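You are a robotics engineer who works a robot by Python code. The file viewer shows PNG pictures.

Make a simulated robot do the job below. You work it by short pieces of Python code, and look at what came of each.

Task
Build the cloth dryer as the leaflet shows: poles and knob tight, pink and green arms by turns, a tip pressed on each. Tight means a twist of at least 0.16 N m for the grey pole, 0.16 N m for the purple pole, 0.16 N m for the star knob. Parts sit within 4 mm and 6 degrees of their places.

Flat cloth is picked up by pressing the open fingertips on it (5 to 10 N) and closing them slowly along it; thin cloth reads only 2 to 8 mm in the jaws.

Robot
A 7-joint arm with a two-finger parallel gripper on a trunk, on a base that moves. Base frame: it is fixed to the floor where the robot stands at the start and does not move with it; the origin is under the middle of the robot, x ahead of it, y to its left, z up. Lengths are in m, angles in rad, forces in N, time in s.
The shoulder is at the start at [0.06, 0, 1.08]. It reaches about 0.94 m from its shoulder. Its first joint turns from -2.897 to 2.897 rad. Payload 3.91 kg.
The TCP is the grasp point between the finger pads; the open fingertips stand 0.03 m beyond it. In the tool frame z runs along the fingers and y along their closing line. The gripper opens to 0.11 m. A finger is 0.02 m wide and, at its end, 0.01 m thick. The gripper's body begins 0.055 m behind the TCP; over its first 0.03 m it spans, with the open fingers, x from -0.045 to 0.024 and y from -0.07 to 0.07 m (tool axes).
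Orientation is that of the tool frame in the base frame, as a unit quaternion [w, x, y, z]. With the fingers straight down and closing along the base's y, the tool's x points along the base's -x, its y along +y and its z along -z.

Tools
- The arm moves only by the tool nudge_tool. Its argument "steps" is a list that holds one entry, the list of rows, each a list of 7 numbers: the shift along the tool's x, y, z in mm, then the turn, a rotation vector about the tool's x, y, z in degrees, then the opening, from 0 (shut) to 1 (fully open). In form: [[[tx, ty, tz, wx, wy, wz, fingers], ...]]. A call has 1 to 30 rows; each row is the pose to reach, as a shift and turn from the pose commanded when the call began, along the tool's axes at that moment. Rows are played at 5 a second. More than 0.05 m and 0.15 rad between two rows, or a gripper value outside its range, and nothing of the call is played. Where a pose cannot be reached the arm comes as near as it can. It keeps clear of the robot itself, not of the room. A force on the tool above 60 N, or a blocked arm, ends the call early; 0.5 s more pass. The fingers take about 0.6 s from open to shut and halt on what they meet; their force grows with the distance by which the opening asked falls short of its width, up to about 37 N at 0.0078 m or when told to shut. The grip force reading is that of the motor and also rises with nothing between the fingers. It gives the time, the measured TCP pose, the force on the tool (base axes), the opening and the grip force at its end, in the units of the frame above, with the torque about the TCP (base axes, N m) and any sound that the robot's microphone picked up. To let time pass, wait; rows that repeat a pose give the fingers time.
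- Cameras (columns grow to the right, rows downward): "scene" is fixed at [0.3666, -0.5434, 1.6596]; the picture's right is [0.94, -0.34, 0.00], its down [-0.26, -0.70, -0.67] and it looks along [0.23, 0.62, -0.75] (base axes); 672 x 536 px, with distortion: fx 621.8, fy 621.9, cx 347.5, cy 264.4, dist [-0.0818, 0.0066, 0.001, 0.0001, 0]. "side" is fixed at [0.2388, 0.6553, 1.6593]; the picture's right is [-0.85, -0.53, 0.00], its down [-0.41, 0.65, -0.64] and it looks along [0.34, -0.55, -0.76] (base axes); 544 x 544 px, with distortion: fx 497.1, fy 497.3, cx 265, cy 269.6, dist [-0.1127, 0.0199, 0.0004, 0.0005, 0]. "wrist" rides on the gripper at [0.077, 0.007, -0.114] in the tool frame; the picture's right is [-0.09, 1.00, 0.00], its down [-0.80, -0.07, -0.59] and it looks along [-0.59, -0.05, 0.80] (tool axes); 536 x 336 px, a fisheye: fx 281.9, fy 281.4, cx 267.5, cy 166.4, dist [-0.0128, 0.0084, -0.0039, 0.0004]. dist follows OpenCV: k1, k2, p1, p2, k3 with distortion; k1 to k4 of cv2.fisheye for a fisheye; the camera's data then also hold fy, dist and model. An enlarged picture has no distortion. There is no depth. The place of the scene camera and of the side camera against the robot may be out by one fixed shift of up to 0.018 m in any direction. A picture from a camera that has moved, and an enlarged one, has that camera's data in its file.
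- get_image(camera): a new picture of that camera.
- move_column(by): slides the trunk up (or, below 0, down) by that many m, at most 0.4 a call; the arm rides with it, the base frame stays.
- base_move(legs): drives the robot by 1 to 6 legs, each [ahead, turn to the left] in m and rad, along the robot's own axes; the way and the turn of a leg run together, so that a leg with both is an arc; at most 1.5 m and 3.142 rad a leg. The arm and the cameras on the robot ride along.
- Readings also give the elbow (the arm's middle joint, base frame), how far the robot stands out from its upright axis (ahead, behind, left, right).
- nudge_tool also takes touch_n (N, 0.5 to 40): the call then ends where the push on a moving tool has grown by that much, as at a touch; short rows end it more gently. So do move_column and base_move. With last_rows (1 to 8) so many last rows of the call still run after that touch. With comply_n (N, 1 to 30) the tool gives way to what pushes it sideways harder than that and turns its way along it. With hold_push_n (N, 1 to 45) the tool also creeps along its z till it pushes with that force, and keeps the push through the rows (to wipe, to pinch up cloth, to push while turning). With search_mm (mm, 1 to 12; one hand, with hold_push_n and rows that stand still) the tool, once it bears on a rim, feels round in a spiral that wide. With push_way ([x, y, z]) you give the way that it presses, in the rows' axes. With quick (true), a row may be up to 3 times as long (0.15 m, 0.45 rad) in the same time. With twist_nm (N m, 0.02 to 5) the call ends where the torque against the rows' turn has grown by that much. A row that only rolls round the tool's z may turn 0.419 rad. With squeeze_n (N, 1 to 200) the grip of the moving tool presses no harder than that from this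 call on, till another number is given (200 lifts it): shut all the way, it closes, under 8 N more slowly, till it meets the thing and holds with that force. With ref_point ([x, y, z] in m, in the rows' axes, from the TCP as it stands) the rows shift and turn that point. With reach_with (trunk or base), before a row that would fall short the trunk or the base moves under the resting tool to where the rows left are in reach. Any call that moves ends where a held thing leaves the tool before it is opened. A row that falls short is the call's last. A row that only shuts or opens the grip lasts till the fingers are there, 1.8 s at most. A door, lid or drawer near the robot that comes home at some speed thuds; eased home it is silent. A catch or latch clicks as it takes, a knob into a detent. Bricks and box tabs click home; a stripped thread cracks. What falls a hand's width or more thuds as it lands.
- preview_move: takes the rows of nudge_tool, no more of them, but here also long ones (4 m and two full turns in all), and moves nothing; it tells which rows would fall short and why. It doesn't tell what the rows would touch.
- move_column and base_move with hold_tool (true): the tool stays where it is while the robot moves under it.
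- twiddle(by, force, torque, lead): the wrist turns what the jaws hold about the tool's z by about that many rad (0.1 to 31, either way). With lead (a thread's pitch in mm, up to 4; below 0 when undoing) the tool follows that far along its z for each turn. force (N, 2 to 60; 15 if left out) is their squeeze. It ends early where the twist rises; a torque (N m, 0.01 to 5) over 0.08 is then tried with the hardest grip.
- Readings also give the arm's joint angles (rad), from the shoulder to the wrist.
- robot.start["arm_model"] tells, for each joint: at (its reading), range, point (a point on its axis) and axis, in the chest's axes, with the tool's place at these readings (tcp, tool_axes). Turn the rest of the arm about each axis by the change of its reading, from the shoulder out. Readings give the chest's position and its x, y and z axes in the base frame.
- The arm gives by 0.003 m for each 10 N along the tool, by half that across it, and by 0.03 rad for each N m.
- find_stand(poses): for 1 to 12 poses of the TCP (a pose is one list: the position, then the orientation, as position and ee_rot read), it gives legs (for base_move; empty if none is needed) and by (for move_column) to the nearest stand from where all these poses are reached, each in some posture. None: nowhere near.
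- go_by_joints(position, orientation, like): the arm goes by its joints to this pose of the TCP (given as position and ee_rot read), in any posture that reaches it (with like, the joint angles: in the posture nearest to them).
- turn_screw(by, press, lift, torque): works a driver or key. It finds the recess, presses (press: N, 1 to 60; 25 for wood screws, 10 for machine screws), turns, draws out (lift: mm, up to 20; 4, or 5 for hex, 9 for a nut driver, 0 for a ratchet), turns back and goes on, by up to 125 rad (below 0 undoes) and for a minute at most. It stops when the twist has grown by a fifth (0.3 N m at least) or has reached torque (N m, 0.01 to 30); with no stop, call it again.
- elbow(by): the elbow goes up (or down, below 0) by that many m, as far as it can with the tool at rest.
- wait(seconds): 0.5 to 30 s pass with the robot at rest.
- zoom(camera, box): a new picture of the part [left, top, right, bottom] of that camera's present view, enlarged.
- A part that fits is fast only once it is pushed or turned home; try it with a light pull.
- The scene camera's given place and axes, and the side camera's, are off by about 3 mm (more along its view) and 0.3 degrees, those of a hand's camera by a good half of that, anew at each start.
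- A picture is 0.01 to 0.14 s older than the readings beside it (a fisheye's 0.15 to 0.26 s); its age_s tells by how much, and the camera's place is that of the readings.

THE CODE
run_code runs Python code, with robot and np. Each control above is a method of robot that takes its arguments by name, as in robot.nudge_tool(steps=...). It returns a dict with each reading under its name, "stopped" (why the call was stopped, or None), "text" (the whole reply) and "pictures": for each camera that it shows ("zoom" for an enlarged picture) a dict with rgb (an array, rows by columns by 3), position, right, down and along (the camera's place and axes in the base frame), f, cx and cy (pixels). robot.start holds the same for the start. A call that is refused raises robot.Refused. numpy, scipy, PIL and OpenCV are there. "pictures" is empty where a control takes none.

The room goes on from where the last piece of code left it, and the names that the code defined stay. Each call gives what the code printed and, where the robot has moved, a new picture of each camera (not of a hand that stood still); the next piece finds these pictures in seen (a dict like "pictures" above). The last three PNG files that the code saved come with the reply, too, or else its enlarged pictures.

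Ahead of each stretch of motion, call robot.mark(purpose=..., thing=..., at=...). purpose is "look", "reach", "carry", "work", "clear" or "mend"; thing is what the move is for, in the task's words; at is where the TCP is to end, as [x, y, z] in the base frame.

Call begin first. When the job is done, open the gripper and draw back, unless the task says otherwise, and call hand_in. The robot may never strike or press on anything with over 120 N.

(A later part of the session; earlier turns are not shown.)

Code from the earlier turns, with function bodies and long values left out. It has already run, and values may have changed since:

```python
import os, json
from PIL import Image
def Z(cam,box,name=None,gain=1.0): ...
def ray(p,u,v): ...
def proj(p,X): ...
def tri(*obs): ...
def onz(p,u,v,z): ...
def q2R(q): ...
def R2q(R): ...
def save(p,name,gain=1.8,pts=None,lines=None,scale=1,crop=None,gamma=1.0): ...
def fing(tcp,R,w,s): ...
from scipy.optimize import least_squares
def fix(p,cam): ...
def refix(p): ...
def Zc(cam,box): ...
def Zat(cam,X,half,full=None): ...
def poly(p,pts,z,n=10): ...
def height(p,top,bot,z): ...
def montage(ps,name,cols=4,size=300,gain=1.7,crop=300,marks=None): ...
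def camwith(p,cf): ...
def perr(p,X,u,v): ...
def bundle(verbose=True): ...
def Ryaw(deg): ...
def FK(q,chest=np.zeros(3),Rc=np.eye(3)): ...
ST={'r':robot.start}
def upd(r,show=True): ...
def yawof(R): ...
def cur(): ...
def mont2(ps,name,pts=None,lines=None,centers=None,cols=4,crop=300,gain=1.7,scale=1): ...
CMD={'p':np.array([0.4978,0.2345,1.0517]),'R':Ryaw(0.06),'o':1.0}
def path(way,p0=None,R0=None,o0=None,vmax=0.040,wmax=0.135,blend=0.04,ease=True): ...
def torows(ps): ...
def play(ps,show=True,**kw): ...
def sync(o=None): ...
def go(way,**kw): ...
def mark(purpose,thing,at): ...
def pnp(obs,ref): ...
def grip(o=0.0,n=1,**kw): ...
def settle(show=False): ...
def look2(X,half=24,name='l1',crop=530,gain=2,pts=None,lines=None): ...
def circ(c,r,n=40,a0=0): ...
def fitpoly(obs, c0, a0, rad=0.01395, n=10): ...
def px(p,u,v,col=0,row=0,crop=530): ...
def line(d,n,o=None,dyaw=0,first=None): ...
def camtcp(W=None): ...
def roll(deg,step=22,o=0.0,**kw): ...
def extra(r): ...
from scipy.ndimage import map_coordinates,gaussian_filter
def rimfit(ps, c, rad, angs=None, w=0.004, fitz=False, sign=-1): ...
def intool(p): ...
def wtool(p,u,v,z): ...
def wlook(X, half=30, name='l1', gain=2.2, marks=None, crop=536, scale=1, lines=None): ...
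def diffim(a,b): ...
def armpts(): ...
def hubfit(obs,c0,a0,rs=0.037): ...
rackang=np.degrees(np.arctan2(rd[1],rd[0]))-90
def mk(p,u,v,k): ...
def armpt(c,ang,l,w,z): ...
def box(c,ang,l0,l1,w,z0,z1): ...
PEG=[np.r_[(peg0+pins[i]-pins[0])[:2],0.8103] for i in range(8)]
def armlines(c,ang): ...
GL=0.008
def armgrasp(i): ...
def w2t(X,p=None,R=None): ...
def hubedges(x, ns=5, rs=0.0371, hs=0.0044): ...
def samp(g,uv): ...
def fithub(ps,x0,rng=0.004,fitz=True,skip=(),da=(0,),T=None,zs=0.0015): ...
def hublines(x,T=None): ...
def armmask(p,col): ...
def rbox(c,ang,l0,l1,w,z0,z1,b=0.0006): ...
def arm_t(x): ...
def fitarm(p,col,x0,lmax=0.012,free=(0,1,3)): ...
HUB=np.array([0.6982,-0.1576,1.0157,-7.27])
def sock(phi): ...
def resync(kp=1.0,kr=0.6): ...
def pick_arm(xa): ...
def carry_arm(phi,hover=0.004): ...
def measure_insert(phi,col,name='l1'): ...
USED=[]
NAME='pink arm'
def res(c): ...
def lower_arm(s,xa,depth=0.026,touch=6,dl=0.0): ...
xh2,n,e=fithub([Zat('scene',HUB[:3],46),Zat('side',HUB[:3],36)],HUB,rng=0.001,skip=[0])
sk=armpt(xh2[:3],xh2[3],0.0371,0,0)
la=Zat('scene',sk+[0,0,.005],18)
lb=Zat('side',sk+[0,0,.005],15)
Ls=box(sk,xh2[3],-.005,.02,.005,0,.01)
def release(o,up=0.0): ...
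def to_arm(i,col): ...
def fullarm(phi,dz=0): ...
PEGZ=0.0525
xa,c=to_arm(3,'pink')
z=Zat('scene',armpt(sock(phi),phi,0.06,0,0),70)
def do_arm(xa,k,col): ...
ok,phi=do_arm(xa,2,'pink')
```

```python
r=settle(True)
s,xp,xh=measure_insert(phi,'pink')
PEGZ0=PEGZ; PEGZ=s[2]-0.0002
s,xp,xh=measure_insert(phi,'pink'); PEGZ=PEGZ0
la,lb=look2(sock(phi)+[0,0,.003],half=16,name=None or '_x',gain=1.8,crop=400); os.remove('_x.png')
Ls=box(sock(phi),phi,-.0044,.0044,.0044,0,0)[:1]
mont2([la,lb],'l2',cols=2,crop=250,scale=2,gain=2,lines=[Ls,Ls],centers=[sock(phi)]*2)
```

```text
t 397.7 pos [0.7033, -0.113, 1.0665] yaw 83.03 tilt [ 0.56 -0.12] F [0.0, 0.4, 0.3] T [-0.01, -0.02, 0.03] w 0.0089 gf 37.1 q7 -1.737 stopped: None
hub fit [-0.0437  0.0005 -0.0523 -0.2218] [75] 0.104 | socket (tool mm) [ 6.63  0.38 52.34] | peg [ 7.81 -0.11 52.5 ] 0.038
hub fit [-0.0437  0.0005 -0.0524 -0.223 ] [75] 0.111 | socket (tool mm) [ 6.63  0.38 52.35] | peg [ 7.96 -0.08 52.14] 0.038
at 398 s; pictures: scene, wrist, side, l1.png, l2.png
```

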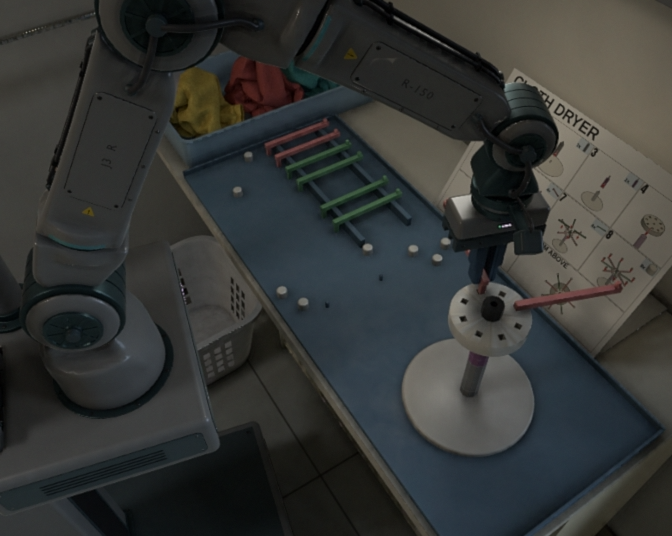

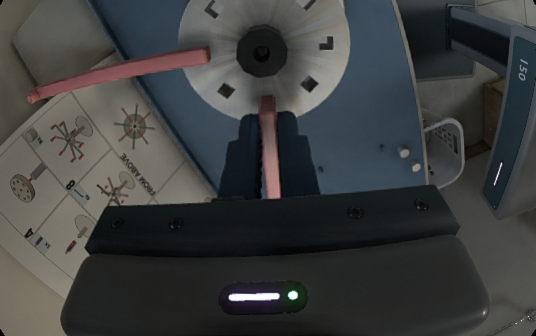

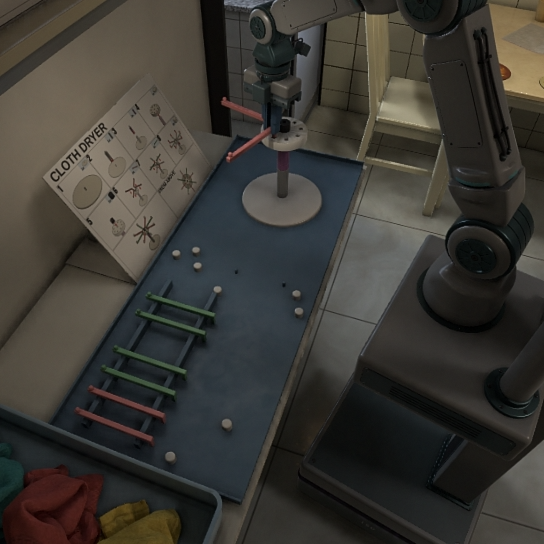

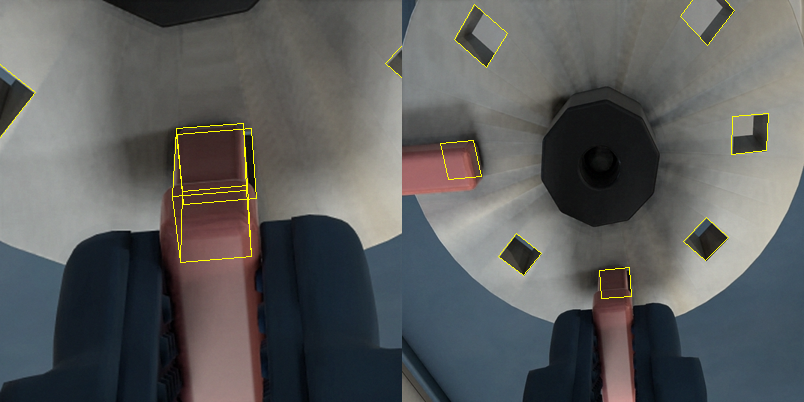

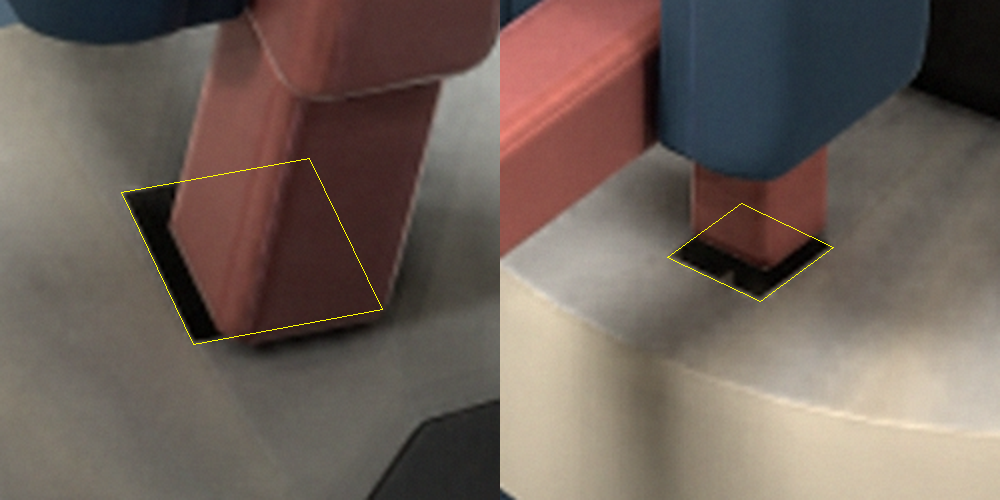

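```python
def slide_in(dx,dy,push=5,n=11):
    z0=ST['r']['position'][2]
    rows=[[dx*(i+1)/3,dy*(i+1)/3,0,0,0,0,0] for i in range(3)]+[[dx,dy,0,0,0,0,0]]*n
    r=upd(robot.nudge_tool(steps=[rows],hold_push_n=push)); sync(0)
    print('sank',round((z0-r['position'][2])*1000,1),[l for l in extra(r) if not l.startswith('joint')]); return z0-r['position'][2]
sank=slide_in(-1.7,0.6)
la,lb=look2(sock(phi)+[0,0,.006],half=22,name='l2',gain=1.8,crop=400)
```

```text
t 400.9 pos [0.7028, -0.1132, 1.0475] yaw 83.11 tilt [-0.08  0.09] F [0.4, -0.5, 0.1] T [0.0, 0.04, 0.01] w 0.0089 gf 37.5 q7 -1.737 stopped: None
sank 19.0 ['mean force: [0.41, -0.02, 0.31]']
at 401 s; pictures: scene, wrist, side, l2.png
```

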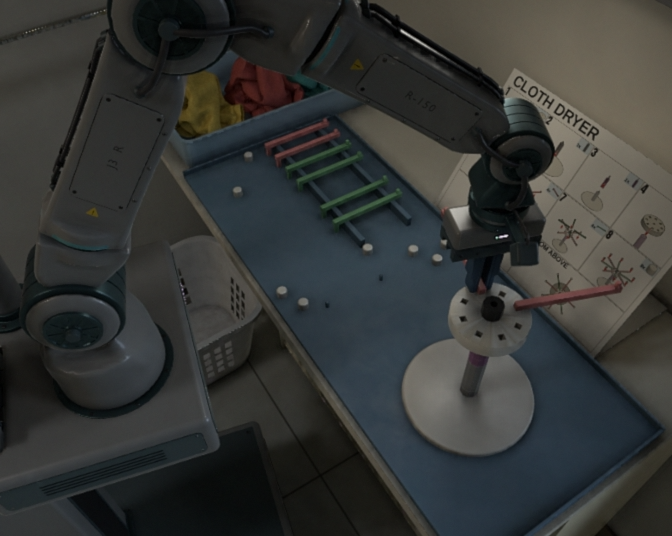

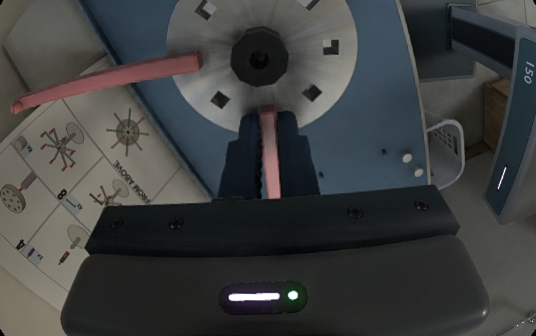

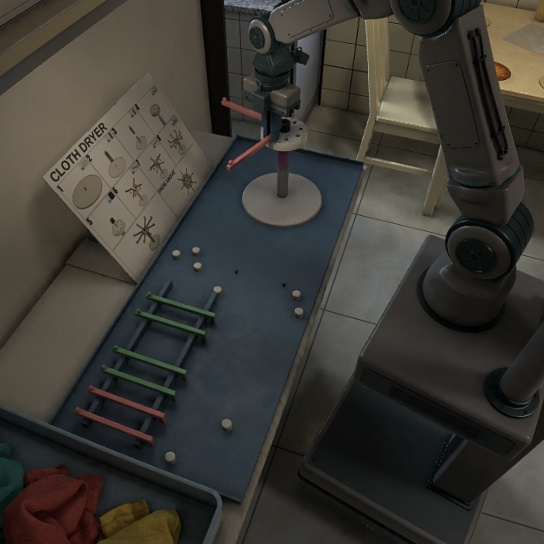

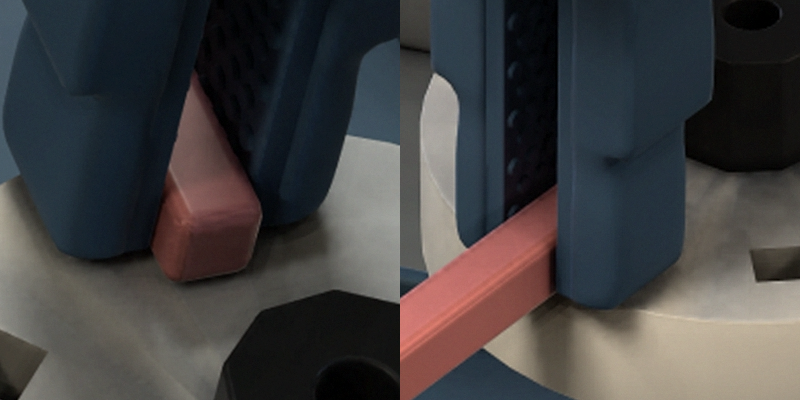

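```python
def seat():
    r=upd(robot.nudge_tool(steps=[[[0,0,1.5*(i+1),0,0,0,0] for i in range(5)]],touch_n=8),False); sync(0); print('seated at',r['position'],bool(r['stopped']),[l for l in extra(r) if not l.startswith(('joint','stopped'))])
seat()
USED.append(2); CMD['R']=Ryaw(CMD['yaw'])
release(0.18)
xa,c=to_arm(6,'pink')
def measure_insert(phi,col,name='l1',pegz=None):
    p,R=cur(); R=CMD['R']
    wq=wlook(sock(phi)*0.55+HUB[:3]*0.45,78,name=None); q=intool(wq)
    F=np.diag([-1.,1,-1]); T=lambda X:np.array(X)@F
    c=(HUB[:3]-p)@R@F; x0=np.r_[c,phi-CMD['yaw']]
    skip=[k for k in range(8) if round((phi+45*k+7.27)/45)%8 in USED]+[0]
    xh,n,e=fithub([q],x0,rng=0.005,T=T,skip=skip)
    s=T(armpt(xh[:3],xh[3],0.0371,0,0))
    wp=wlook(p+R@[GL,0,0.04],26,name=None)
    xa,c=fitarm(wp,col,np.array([GL,0,pegz or PEGZ,0]),lmax=0.002,free=(0,1))
    print('hub fit ang %.2f'%xh[3],n,e,'| socket (tool mm)',np.round(s*1000,2),'| peg',np.round(xa[:3]*1000,2),c)
    save(intool(wp),'_a',1.8,lines=hublines(xh,T)+[arm_t(xa)(l) for l in box(np.zeros(3),0,-.0039,.0039,.0039,0,.0185)],scale=0.6)
    save(q,'_b',1.8,lines=hublines(xh,T),scale=0.6)
    Image.fromarray(np.hstack([np.array(Image.open(f)) for f in ('_a.png','_b.png')])).save(name+'.png'); os.remove('_a.png'); os.remove('_b.png')
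    return s,xa,xh
def do_arm(xa,k,col):
    phi=((HUB[3]+45*k+180)%360)-180
    pick_arm(xa); carry_arm(phi,hover=0.013)
    s,xp,xh=measure_insert(phi,col)
    assert np.linalg.norm(s[:2]-xp[:2])<0.008 and abs(xh[3])<2.5
    d=CMD['R']@np.array([s[0]-xp[0]-0.0003,s[1]-xp[1],0]); d[2]=0
    mark('carry',NAME,CMD['p']+d+[0,0,-(s[2]-xp[2]-0.0035)])
    r=play(line([0,0,-(s[2]-xp[2]-0.0035)],3,first=d),show=False); r=settle()
    s,xp,xh=measure_insert(phi,col)
    assert np.linalg.norm(s[:2]-xp[:2])<0.004 and abs(xh[3])<2.5
    r,sank=lower_arm(s,xp,depth=0.028,touch=8,dl=-0.0003)
    exp=s[2]-xp[2]+0.0185; print('expected sink',round(exp*1000,1))
    look2(sock(phi)+[0,0,.006],half=22,name='l2',gain=1.8,crop=340)
    return sank>exp-0.003,phi
def lower_arm(s,xa,depth=0.026,touch=6,dl=0.0):
    d=CMD['R']@np.array([s[0]-xa[0]+dl,s[1]-xa[1],0]); d[2]=0
    mark('work',NAME,CMD['p']+d+[0,0,-0.022])
    z0=ST['r']['position'][2]
    ps=line([0,0,-0.0007],1,first=d)+line([0,0,-depth],13,first=d)
    r=robot.nudge_tool(steps=[torows(ps)],touch_n=touch); upd(r,False)
    print('pos',r['position'],'F',r['force'],'shift',np.round(d*1000,1),'sank',round((z0-r['position'][2])*1000,1),bool(r['stopped']),[l for l in extra(r) if not l.startswith(('joint','stopped'))])
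    sync(0); return r,z0-r['position'][2]
z=Zat('scene',HUB[:3]+[0.03,0.03,0],120); save(z,'l1',1.6,lines=fullarm(HUB[3])+fullarm(HUB[3]+90))
```

```text
seated at [0.7027, -0.1136, 1.0476] True []
t 408.1 pos [0.5893, 0.4595, 0.8811] yaw 12.40 tilt [0.23 0.02] F [-0.3, -0.2, -0.2] T [-0.01, 0.01, -0.03] w 0.0267 gf 0.0 q7 0.639 stopped: None
expected [11.6 -1.1 70.8] fit [13.1 -1.  70.8] -0.29 0.032
at 408 s; pictures: scene, wrist, side, l3.png, l1.png
```

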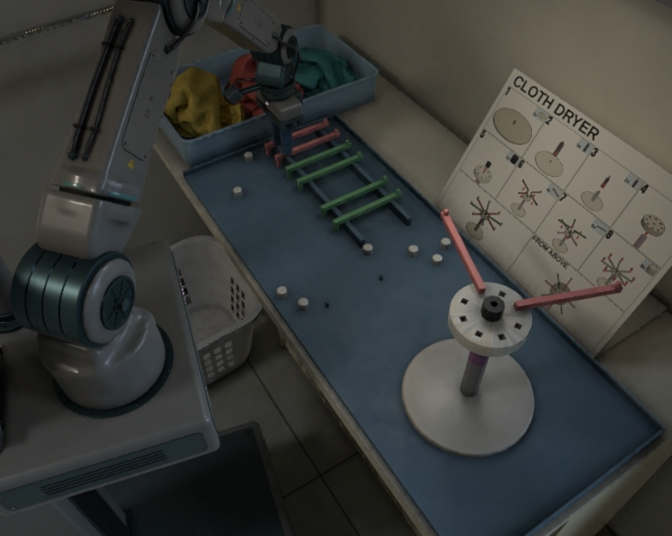

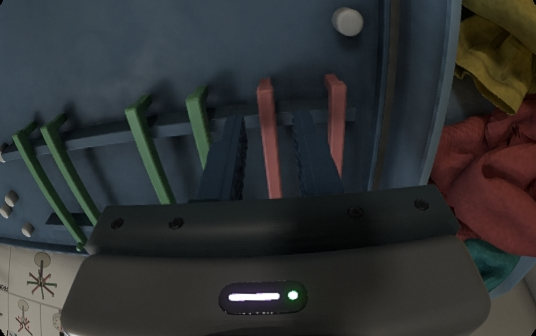

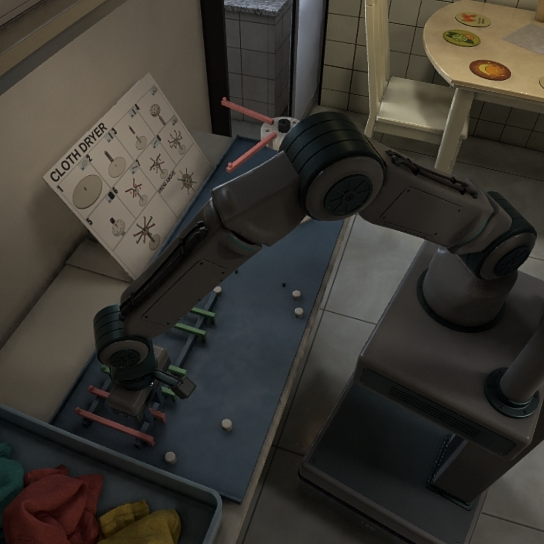

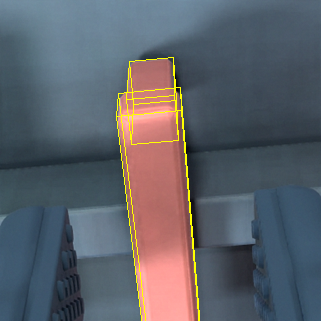

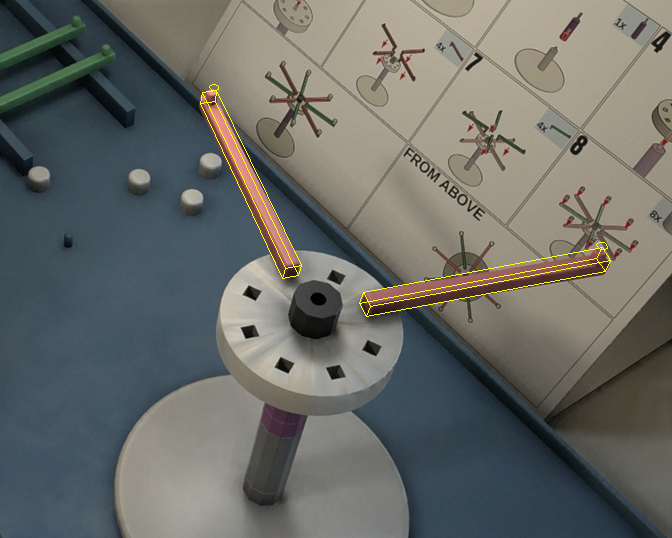

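```python
ok,phi=do_arm(xa,6,'pink'); print(ok)
```

```text
grip at [0.5813, 0.4564, 0.862] 0.0091 [-0.8, -0.4, 0.3]
t 416.2 pos [0.6872, -0.2037, 1.0785] yaw -97.38 tilt [-0.08  0.09] F [0.0, -0.4, 0.1] T [-0.01, 0.02, -0.01] w 0.0091 gf 37.8 q7 1.021 stopped: None
off target mm [-5.3 -1.4 -1.2]
hub fit ang 0.32 [73] 0.106 | socket (tool mm) [ 9.66  4.17 64.82] | peg [ 5.24 -0.2  52.5 ] 0.039
hub fit ang 0.32 [91] 0.119 | socket (tool mm) [ 4.86 -0.69 56.51] | peg [ 5.22 -0.23 52.5 ] 0.042
pos [0.6926, -0.2013, 1.0484] F [-0.5, 0.4, 1.2] shift [-0.5 -0.6  0. ] sank 21.9 True []
expected sink 22.5
True
at 421 s; pictures: scene, wrist, side, l1.png, l2.png
```

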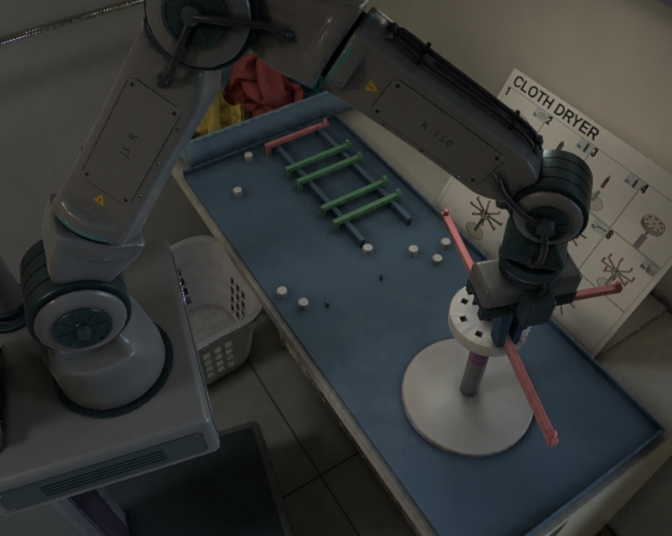

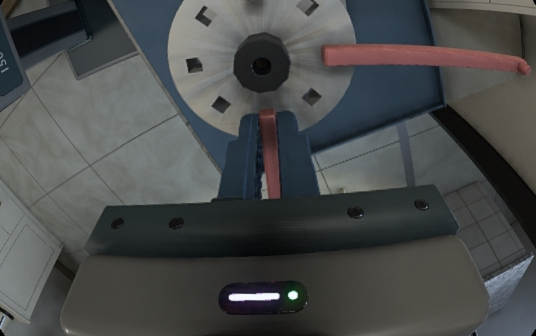

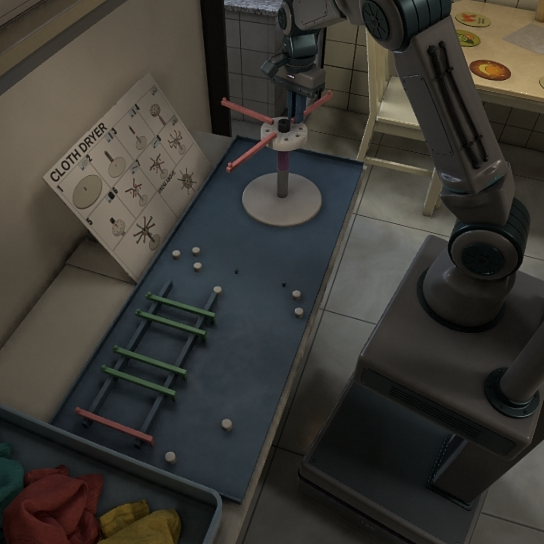

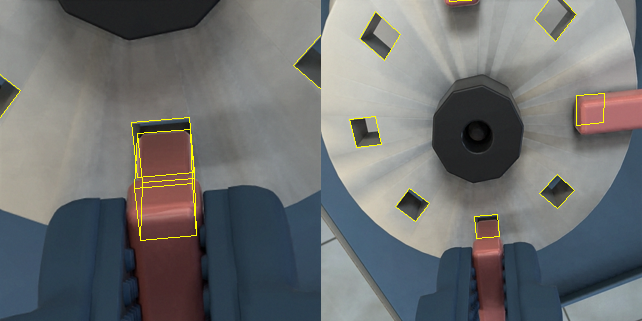

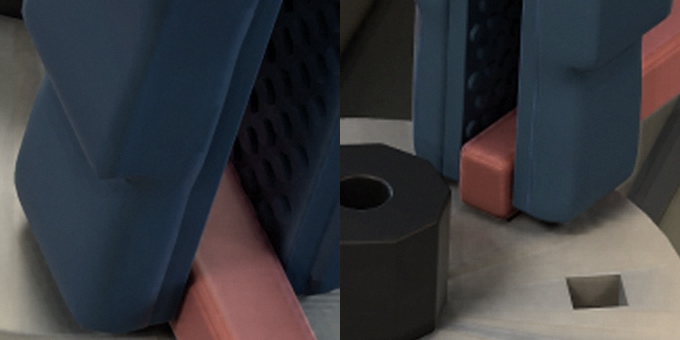

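```python
c1=Zc('scene',[200,35,320,131]); c2=Zc('side',[0,420,124,544])
rim0=np.array([0.406,0.5209,0.871]); ud=np.array([np.cos(np.radians(rackang)),np.sin(np.radians(rackang)),0]); vd=np.array([-ud[1],ud[0],0])
g=armgrasp(7); Lb=box(np.r_[g[:2],0.8615+.055],rackang,-.024,.045,.075,0,0)[:1]+[np.array([rim0,rim0+ud*.35])]
mont2([c1,c2],'l1',cols=2,crop=536,gain=2,lines=[Lb,Lb])
```

```text
at 421 s; pictures: l1.png
```

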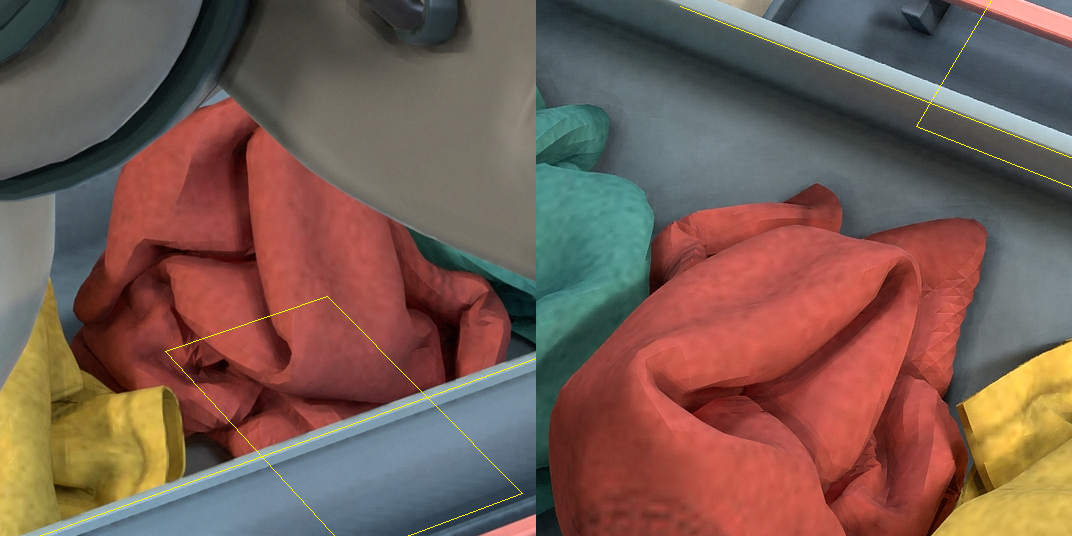

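```python
def cycle(prevk,i,k,col):
    global NAME,xa,phi,ok
    USED.append(prevk); CMD['R']=Ryaw(CMD['yaw'])
    release(0.18); NAME=col+' arm'
    xa,c=to_arm(i,col)
    x0=w2t(PEG[i])
    assert c<0.08 and np.linalg.norm(xa[:2]-x0[:2])<0.004 and abs(xa[3])<2
    os.remove('l3.png')
    ok,phi=do_arm(xa,k,col); print(ok)
cycle(6,7,4,'pink')
```

```text
t 427.6 pos [0.578, 0.5045, 0.8834] yaw 12.52 tilt [0.1  0.13] F [-0.5, 0.0, -0.5] T [0.0, 0.0, -0.02] w 0.0278 gf 0.0 q7 0.724 stopped: None
expected [10.2 -2.5 73.1] fit [11.6 -2.9 73.1] 0.48 0.053
grip at [0.5758, 0.5006, 0.8585] 0.0086 [-0.2, 0.4, 0.4]
t 437.3 pos [0.6527, -0.1516, 1.0779] yaw 172.32 tilt [-0.24 -0.21] F [-0.3, -0.8, 0.2] T [-0.04, -0.01, 0.03] w 0.0086 gf 36.9 q7 -2.932 stopped: None
off target mm [-0.8  0.3 -1.8]
hub fit ang 0.49 [56] 0.1 | socket (tool mm) [ 7.04  0.2  64.55] | peg [ 7.   -0.35 52.5 ] 0.029
hub fit ang 0.50 [58] 0.104 | socket (tool mm) [ 7.3  -2.48 56.19] | peg [ 7.01 -0.35 52.5 ] 0.033
pos [0.6539, -0.1519, 1.0469] F [-2.2, -0.4, 0.8] shift [0.3 2.1 0. ] sank 23.7 True []
expected sink 22.2
True
at 442 s; pictures: scene, wrist, side, l1.png, l2.png
```

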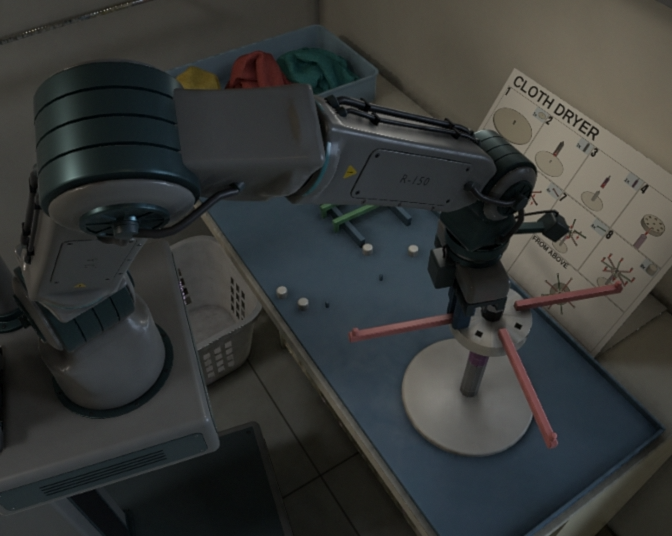

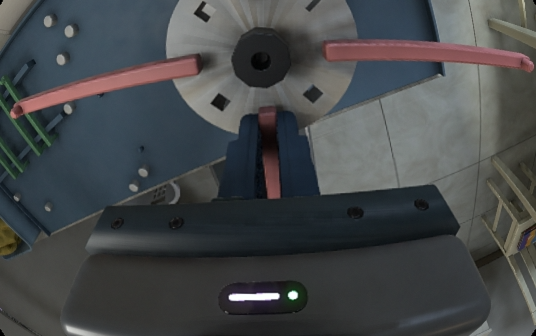

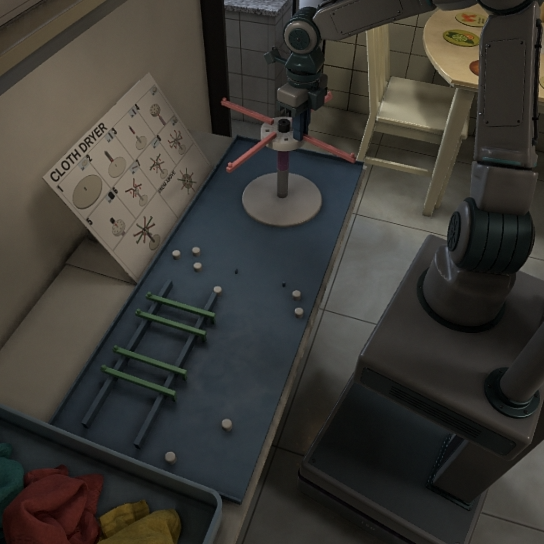

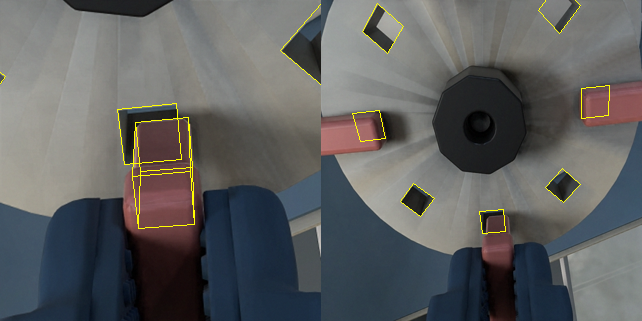

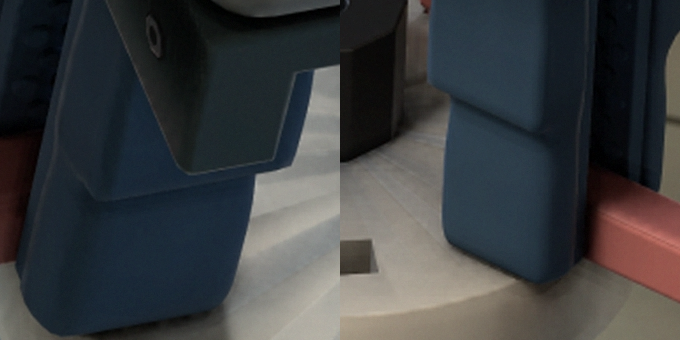

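```python
RIM=[0.052]
_he=hubedges
def hubedges(x,ns=5,rs=0.0371,hs=0.0044):
    P,N,K=_he(x,ns,rs,hs)
    angs=np.array([45*k+d for k in range(8) for d in ((13,17,21,24,28,32) if ns>3 else (16,22,29))])
    angs=angs[(angs>30)&(angs<330)]
    a=np.radians(x[3]+angs); u=np.c_[np.cos(a),np.sin(a),0*a]
    return np.vstack([P,np.array(x[:3])+RIM[0]*u]),np.vstack([N,-u]),np.r_[K,np.full(len(a),9)]
r=settle()
p,R=cur(); R=CMD['R']
wq=wlook(sock(phi)*0.55+HUB[:3]*0.45,105,name=None); q=intool(wq)
F=np.diag([-1.,1,-1]); T=lambda X:np.array(X)@F
x0=np.r_[(HUB[:3]-p)@R@F,phi-CMD['yaw']]
xa_,n,e=fithub([q],x0,rng=0.003,T=T,skip=[0,2,4,6,9]); print('sockets',xa_,n,e)
for rim in (0.0515,0.052,0.0525):
    RIM[0]=rim
    xb_,n,e=fithub([q],np.r_[x0[:2],xa_[2],xa_[3]],rng=0.003,T=T,skip=list(range(8)),fitz=False); print(rim,xb_,n,e)
RIM[0]=0.052
save(q,'l1',1.8,lines=hublines(xa_,T)+[T(circ(xa_[:3],0.052,72))])
```

```text
sockets [-0.0445 -0.0004 -0.0327  0.4855] [64] 0.103
0.0515 [-0.0445 -0.0004 -0.0327 -6.521 ] [2] 0.0
0.052 [-0.0445 -0.0004 -0.0327 -9.5275] [24] 0.038
0.0525 [-0.0445  0.     -0.0327  1.5601] [14] 0.033
at 443 s; pictures: scene, wrist, side, l1.png
```

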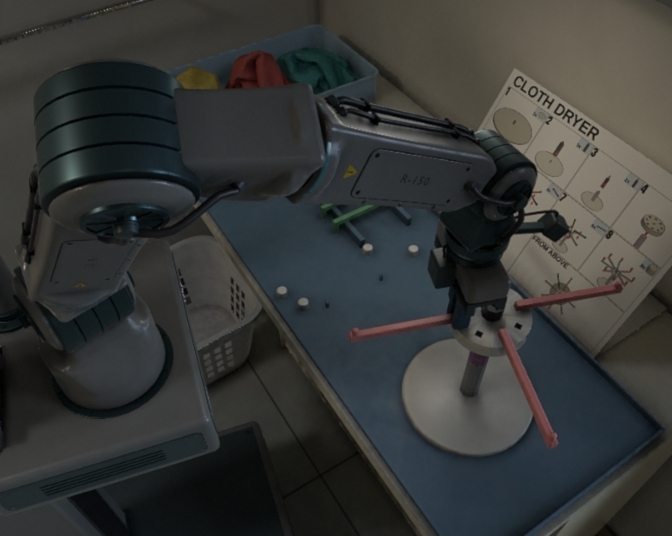

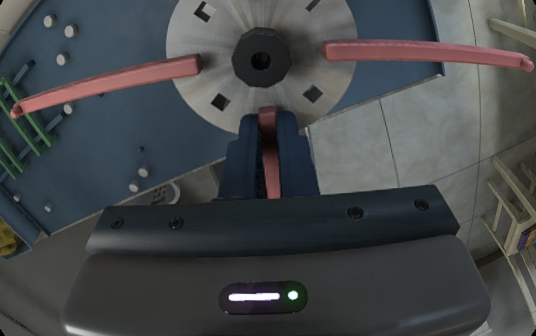

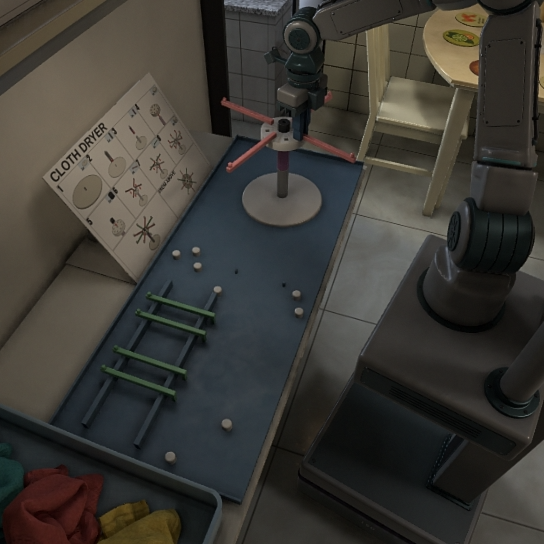

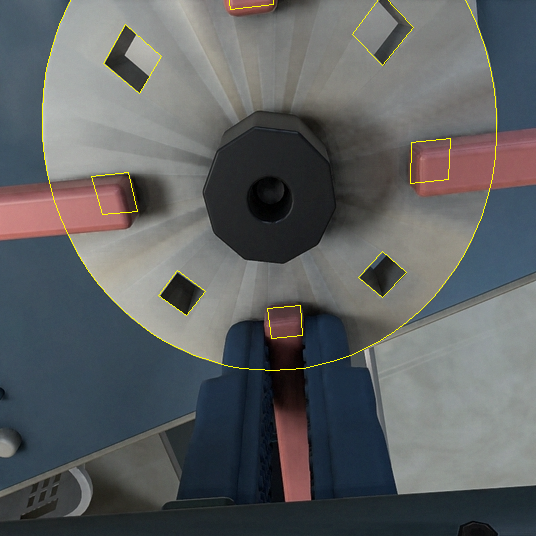

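```python
def fithub(ps,x0,rng=0.004,fitz=True,skip=(),T=None,zs=0.0015,asig=0.5):
    T=T or (lambda X:X)
    x=np.array(x0,float); gs=[]
    for p in ps:
        a=p['rgb'].astype(float); g=np.log(a.min(2)+15); sc=p['f']/np.linalg.norm(T(x[None,:3])[0]-p['position'])/1000
        gs.append((g,sc))
    def score(x,blur):
        P,N,K=hubedges(x,3); m=~np.isin(K,skip); s=0
        for p,gb in zip(ps,blur):
            s+=np.clip(samp(gb,proj(p,T(P[m]+N[m]*.0006)))-samp(gb,proj(p,T(P[m]-N[m]*.0006))),-.3,.5).sum()
        return s
    blur=[gaussian_filter(g,sc*0.35) for g,sc in gs]
    best=max(((score(x+[dx,dy,0,0],blur),dx,dy) for dx in np.arange(-rng,rng+1e-6,.0007) for dy in np.arange(-rng,rng+1e-6,.0007)))
    x+=[best[1],best[2],0,0]
    blur=[gaussian_filter(g,0.9) for g,sc in gs]
    for w in (0.0014,0.001,0.0007):
        P,N,K=hubedges(x); obs=[]
        ts=np.linspace(-w,w,31)
        for p,gb in zip(ps,blur):
            uv=proj(p,T((P[:,None]+ts[None,:,None]*N[:,None]).reshape(-1,3))).reshape(len(P),-1,2)
            pr=samp(gb,uv); gr=np.gradient(pr,axis=1); k=gr.argmax(1)
            Hh,Ww=gb.shape
            ok=(k>1)&(k<29)&(pr[:,-3:].mean(1)-pr[:,:3].mean(1)>0.12)&~np.isin(K,skip)&(uv.min((1,2))>1)&(uv[...,0].max(1)<Ww-2)&(uv[...,1].max(1)<Hh-2)
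            idx=np.where(ok)[0]; obs.append((p,idx,uv[idx,k[idx]]))
        def res(y):
            P,N,K=hubedges(y); r=[]
            for (p,idx,uv),(g,sc) in zip(obs,gs):
                if len(idx)<2: continue
                t=np.cross(N[idx],[0,0,1.]); a=proj(p,T(P[idx])); b=proj(p,T(P[idx]+t*.001)); d=b-a; d/=np.linalg.norm(d,axis=1)[:,None]
                r.append(((uv-a)[:,0]*d[:,1]-(uv-a)[:,1]*d[:,0])/sc/0.1)
            return np.concatenate(r+[[(y[2]-x0[2])/(zs if fitz else 1e-5),(y[3]-x0[3])/asig]])
        rr=least_squares(res,x,x_scale=[1e-3]*3+[1],loss='soft_l1'); x=rr.x
    return x,[len(o[1]) for o in obs],round(float(np.median(np.abs(rr.fun))*0.1),3)
def measure_insert(phi,col,name='l1',pegz=None):
    p,R=cur(); R=CMD['R']
    wq=wlook(sock(phi)*0.45+HUB[:3]*0.55,92,name=None); q=intool(wq)
    F=np.diag([-1.,1,-1]); T=lambda X:np.array(X)@F
    c=(HUB[:3]-p)@R@F+[0,0,-0.0015]; x0=np.r_[c,phi-CMD['yaw']+0.2]
    skip=[k for k in range(8) if round((phi+45*k+7.27)/45)%8 in USED]+[0]
    xh,n,e=fithub([q],x0,rng=0.005,T=T,skip=skip,asig=0.5 if len(skip)<8 else 0.02)
    s=T(armpt(xh[:3],xh[3],0.0371,0,0))
    wp=wlook(p+R@[GL,0,0.04],26,name=None)
    xa,c=fitarm(wp,col,np.array([GL,0,pegz or PEGZ,0]),lmax=0.002,free=(0,1))
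    print('hub fit ang %.2f'%xh[3],n,e,'| socket (tool mm)',np.round(s*1000,2),'| peg',np.round(xa[:3]*1000,2),c)
    save(intool(wp),'_a',1.8,lines=hublines(xh,T)+[arm_t(xa)(l) for l in box(np.zeros(3),0,-.0039,.0039,.0039,0,.0185)],scale=0.6)
    save(q,'_b',1.8,lines=hublines(xh,T)+[T(circ(xh[:3],0.052,72))],scale=0.6)
    Image.fromarray(np.hstack([np.array(Image.open(f)) for f in ('_a.png','_b.png')])).save(name+'.png'); os.remove('_a.png'); os.remove('_b.png')
    assert c<0.09 and n[0]>15 and e<0.2
    return s,xa,xh
def pick_arm(xa):
    zc=CMD['p'][2]; resync(); CMD['p'][2]=(zc+CMD['p'][2])/2
    d=CMD['R']@np.array([xa[0]-GL,xa[1],0]); tgt=np.r_[CMD['p'][:2]+d[:2],0.862]
    mark('reach',NAME,tgt)
    ps=path([([*tgt[:2],0.874],rackang,0.22),(tgt,rackang,0.2)],vmax=0.012,blend=0.005)
    r=play(ps,touch_n=6,show=False)
    assert not r['stopped']
    r=grip(0.0,show=False); print('grip at',r['position'],r['grip_width'],r['force'])
    assert 0.006<r['grip_width']<0.012
cycle(4,1,1,'green')
```

```text
t 449.8 pos [0.6335, 0.2379, 0.8813] yaw 12.74 tilt [-0.1  -0.13] F [0.0, 0.8, -0.2] T [0.0, -0.03, 0.01] w 0.0278 gf 0.0 q7 0.705 stopped: None
expected [ 6.9  0.  71. ] fit [ 6.5  0.2 71. ] 0.62 0.039
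grip at [0.6347, 0.2376, 0.8618] 0.0088 [-0.2, 0.5, -0.9]
t 456.5 pos [0.7315, -0.1287, 1.078] yaw 38.03 tilt [-0.07  0.22] F [-0.7, -0.3, -0.2] T [-0.01, 0.04, 0.0] w 0.0088 gf 36.9 q7 -0.67 stopped: None
off target mm [-2.4  1.3 -1.7]
hub fit ang -0.06 [56] 0.089 | socket (tool mm) [ 7.46 -2.95 64.75] | peg [ 6.96 -0.16 52.5 ] 0.062
hub fit ang -0.09 [59] 0.064 | socket (tool mm) [ 7.3   1.65 55.94] | peg [ 6.98 -0.11 52.5 ] 0.067
pos [0.7318, -0.1301, 1.0484] F [0.5, -0.9, 0.9] shift [-1.1  1.4  0. ] sank 21.4 True []
expected sink 21.9
True
at 461 s; pictures: scene, wrist, side, l1.png, l2.png
```

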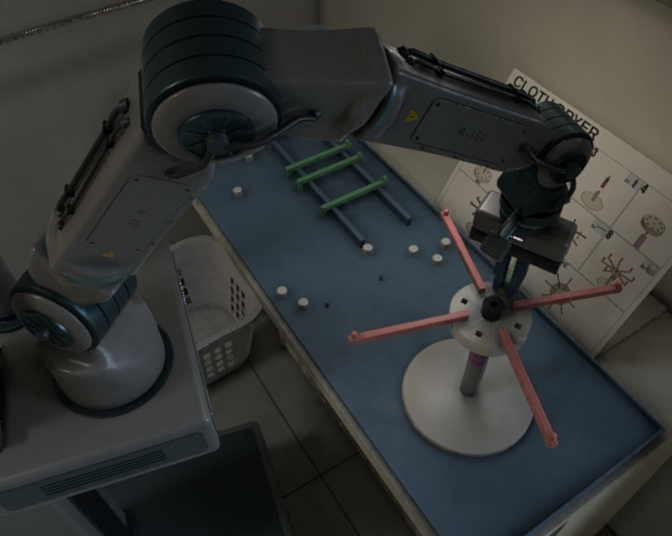

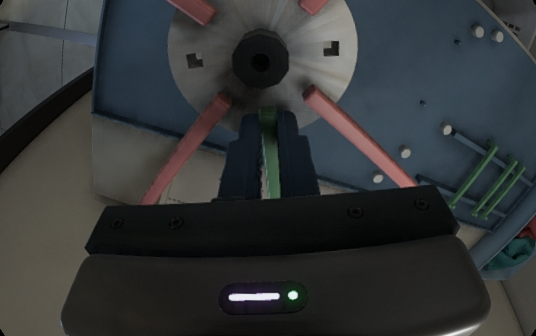

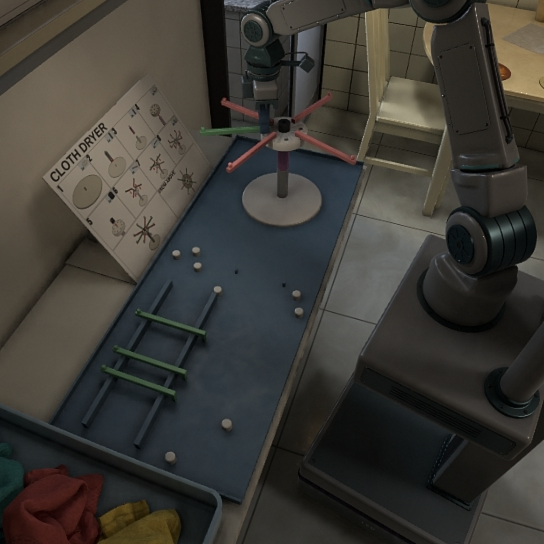

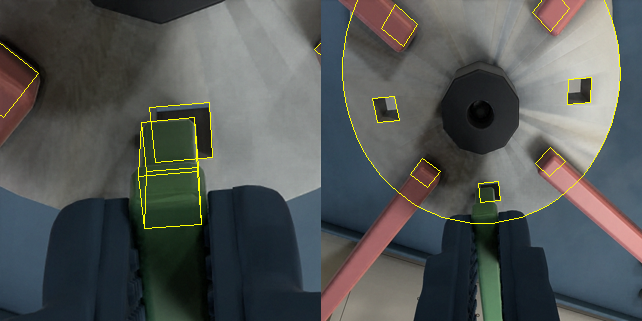

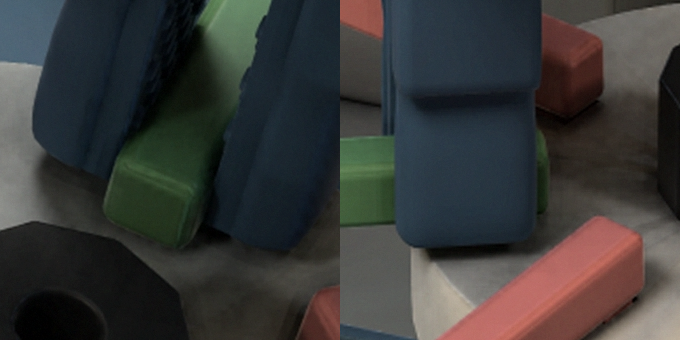

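```python
cycle(1,2,7,'green')
```

```text
t 466.2 pos [0.6253, 0.2825, 0.8829] yaw 12.40 tilt [-0.02  0.23] F [0.5, -0.7, 0.5] T [0.03, 0.02, -0.02] w 0.0279 gf 0.0 q7 0.799 stopped: None
expected [ 8.6 -0.5 72.6] fit [ 9.8 -0.9 72.6] 0.49 0.045
grip at [0.6259, 0.2798, 0.861] 0.0088 [1.2, -0.2, 0.5]
t 473.4 pos [0.7271, -0.1925, 1.0807] yaw -52.36 tilt [ 0.05 -0.15] F [-0.3, 1.0, -0.7] T [0.03, 0.03, 0.03] w 0.0088 gf 37.4 q7 0.641 stopped: None
off target mm [1.3 0.8 1. ]
hub fit ang 0.43 [40] 0.088 | socket (tool mm) [ 7.51 -2.73 66.86] | peg [ 8.43 -0.14 52.5 ] 0.042
hub fit ang 0.39 [43] 0.058 | socket (tool mm) [ 9.69  0.18 56.19] | peg [ 8.42 -0.15 52.5 ] 0.047
pos [0.7254, -0.1956, 1.0472] F [1.7, 2.2, 1.1] shift [-0.3  1.   0. ] sank 22.5 True []
expected sink 22.2
True
at 478 s; pictures: scene, wrist, side, l1.png, l2.png
```

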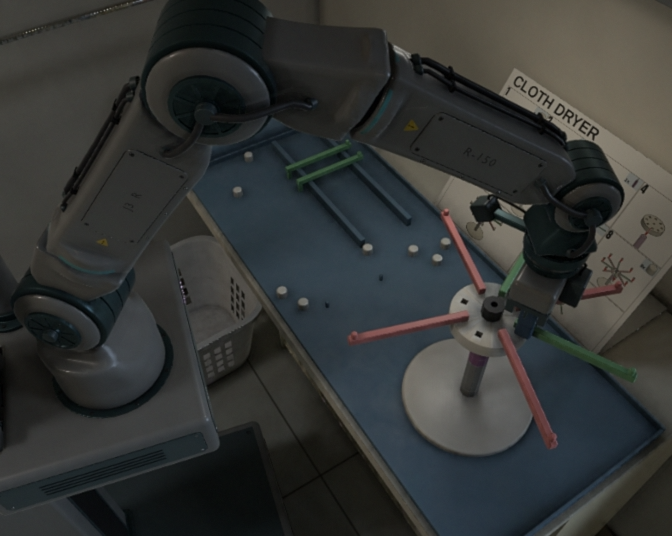

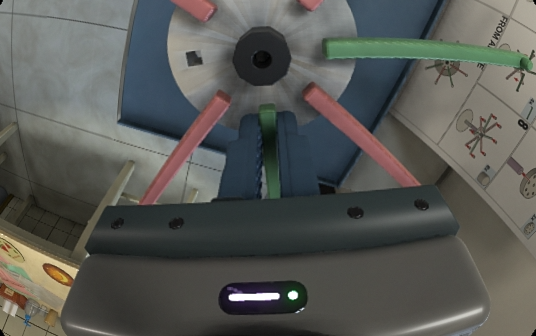

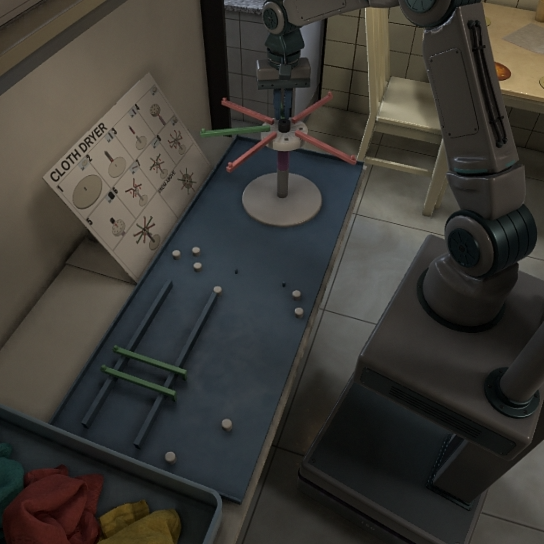

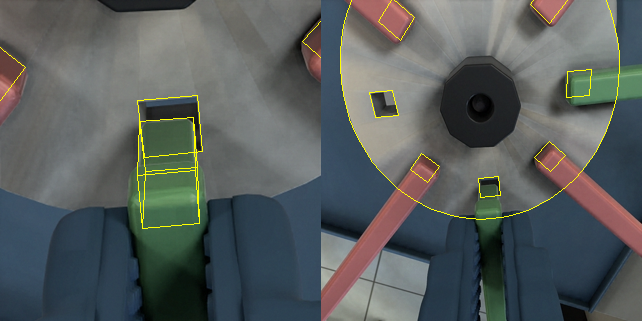

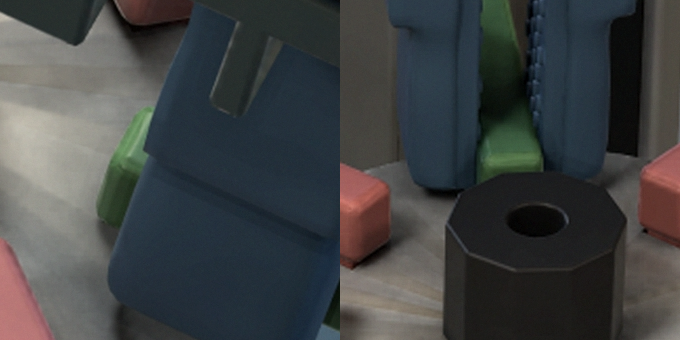

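```python
cycle(7,4,5,'green')
```

```text
t 484.2 pos [0.6061, 0.3692, 0.881] yaw 12.40 tilt [ 0.14 -0.22] F [0.0, 0.2, -0.6] T [-0.01, -0.03, -0.02] w 0.027 gf 0.0 q7 0.951 stopped: None
expected [ 8.5  0.9 70.7] fit [ 9.4 -1.1 70.7] 0.1 0.035
grip at [0.6049, 0.3688, 0.8612] 0.0086 [0.3, -0.7, 0.4]
t 493.2 pos [0.6611, -0.183, 1.08] yaw -142.08 tilt [0. 0.] F [0.4, -0.2, 0.1] T [0.02, -0.02, 0.03] w 0.0086 gf 37.1 q7 2.101 stopped: None
off target mm [-1.4  2.2  0.3]
hub fit ang 0.17 [39] 0.051 | socket (tool mm) [ 6.77  2.73 66.39] | peg [ 6.92 -0.16 52.5 ] 0.044
hub fit ang 0.18 [39] 0.062 | socket (tool mm) [ 8.07 -1.58 55.6 ] | peg [ 6.87 -0.19 52.5 ] 0.052
pos [0.6622, -0.1857, 1.0468] F [0.5, -0.8, 1.2] shift [-0.1  1.6  0. ] sank 23.0 True []
expected sink 21.6
True
at 498 s; pictures: scene, wrist, side, l1.png, l2.png
```

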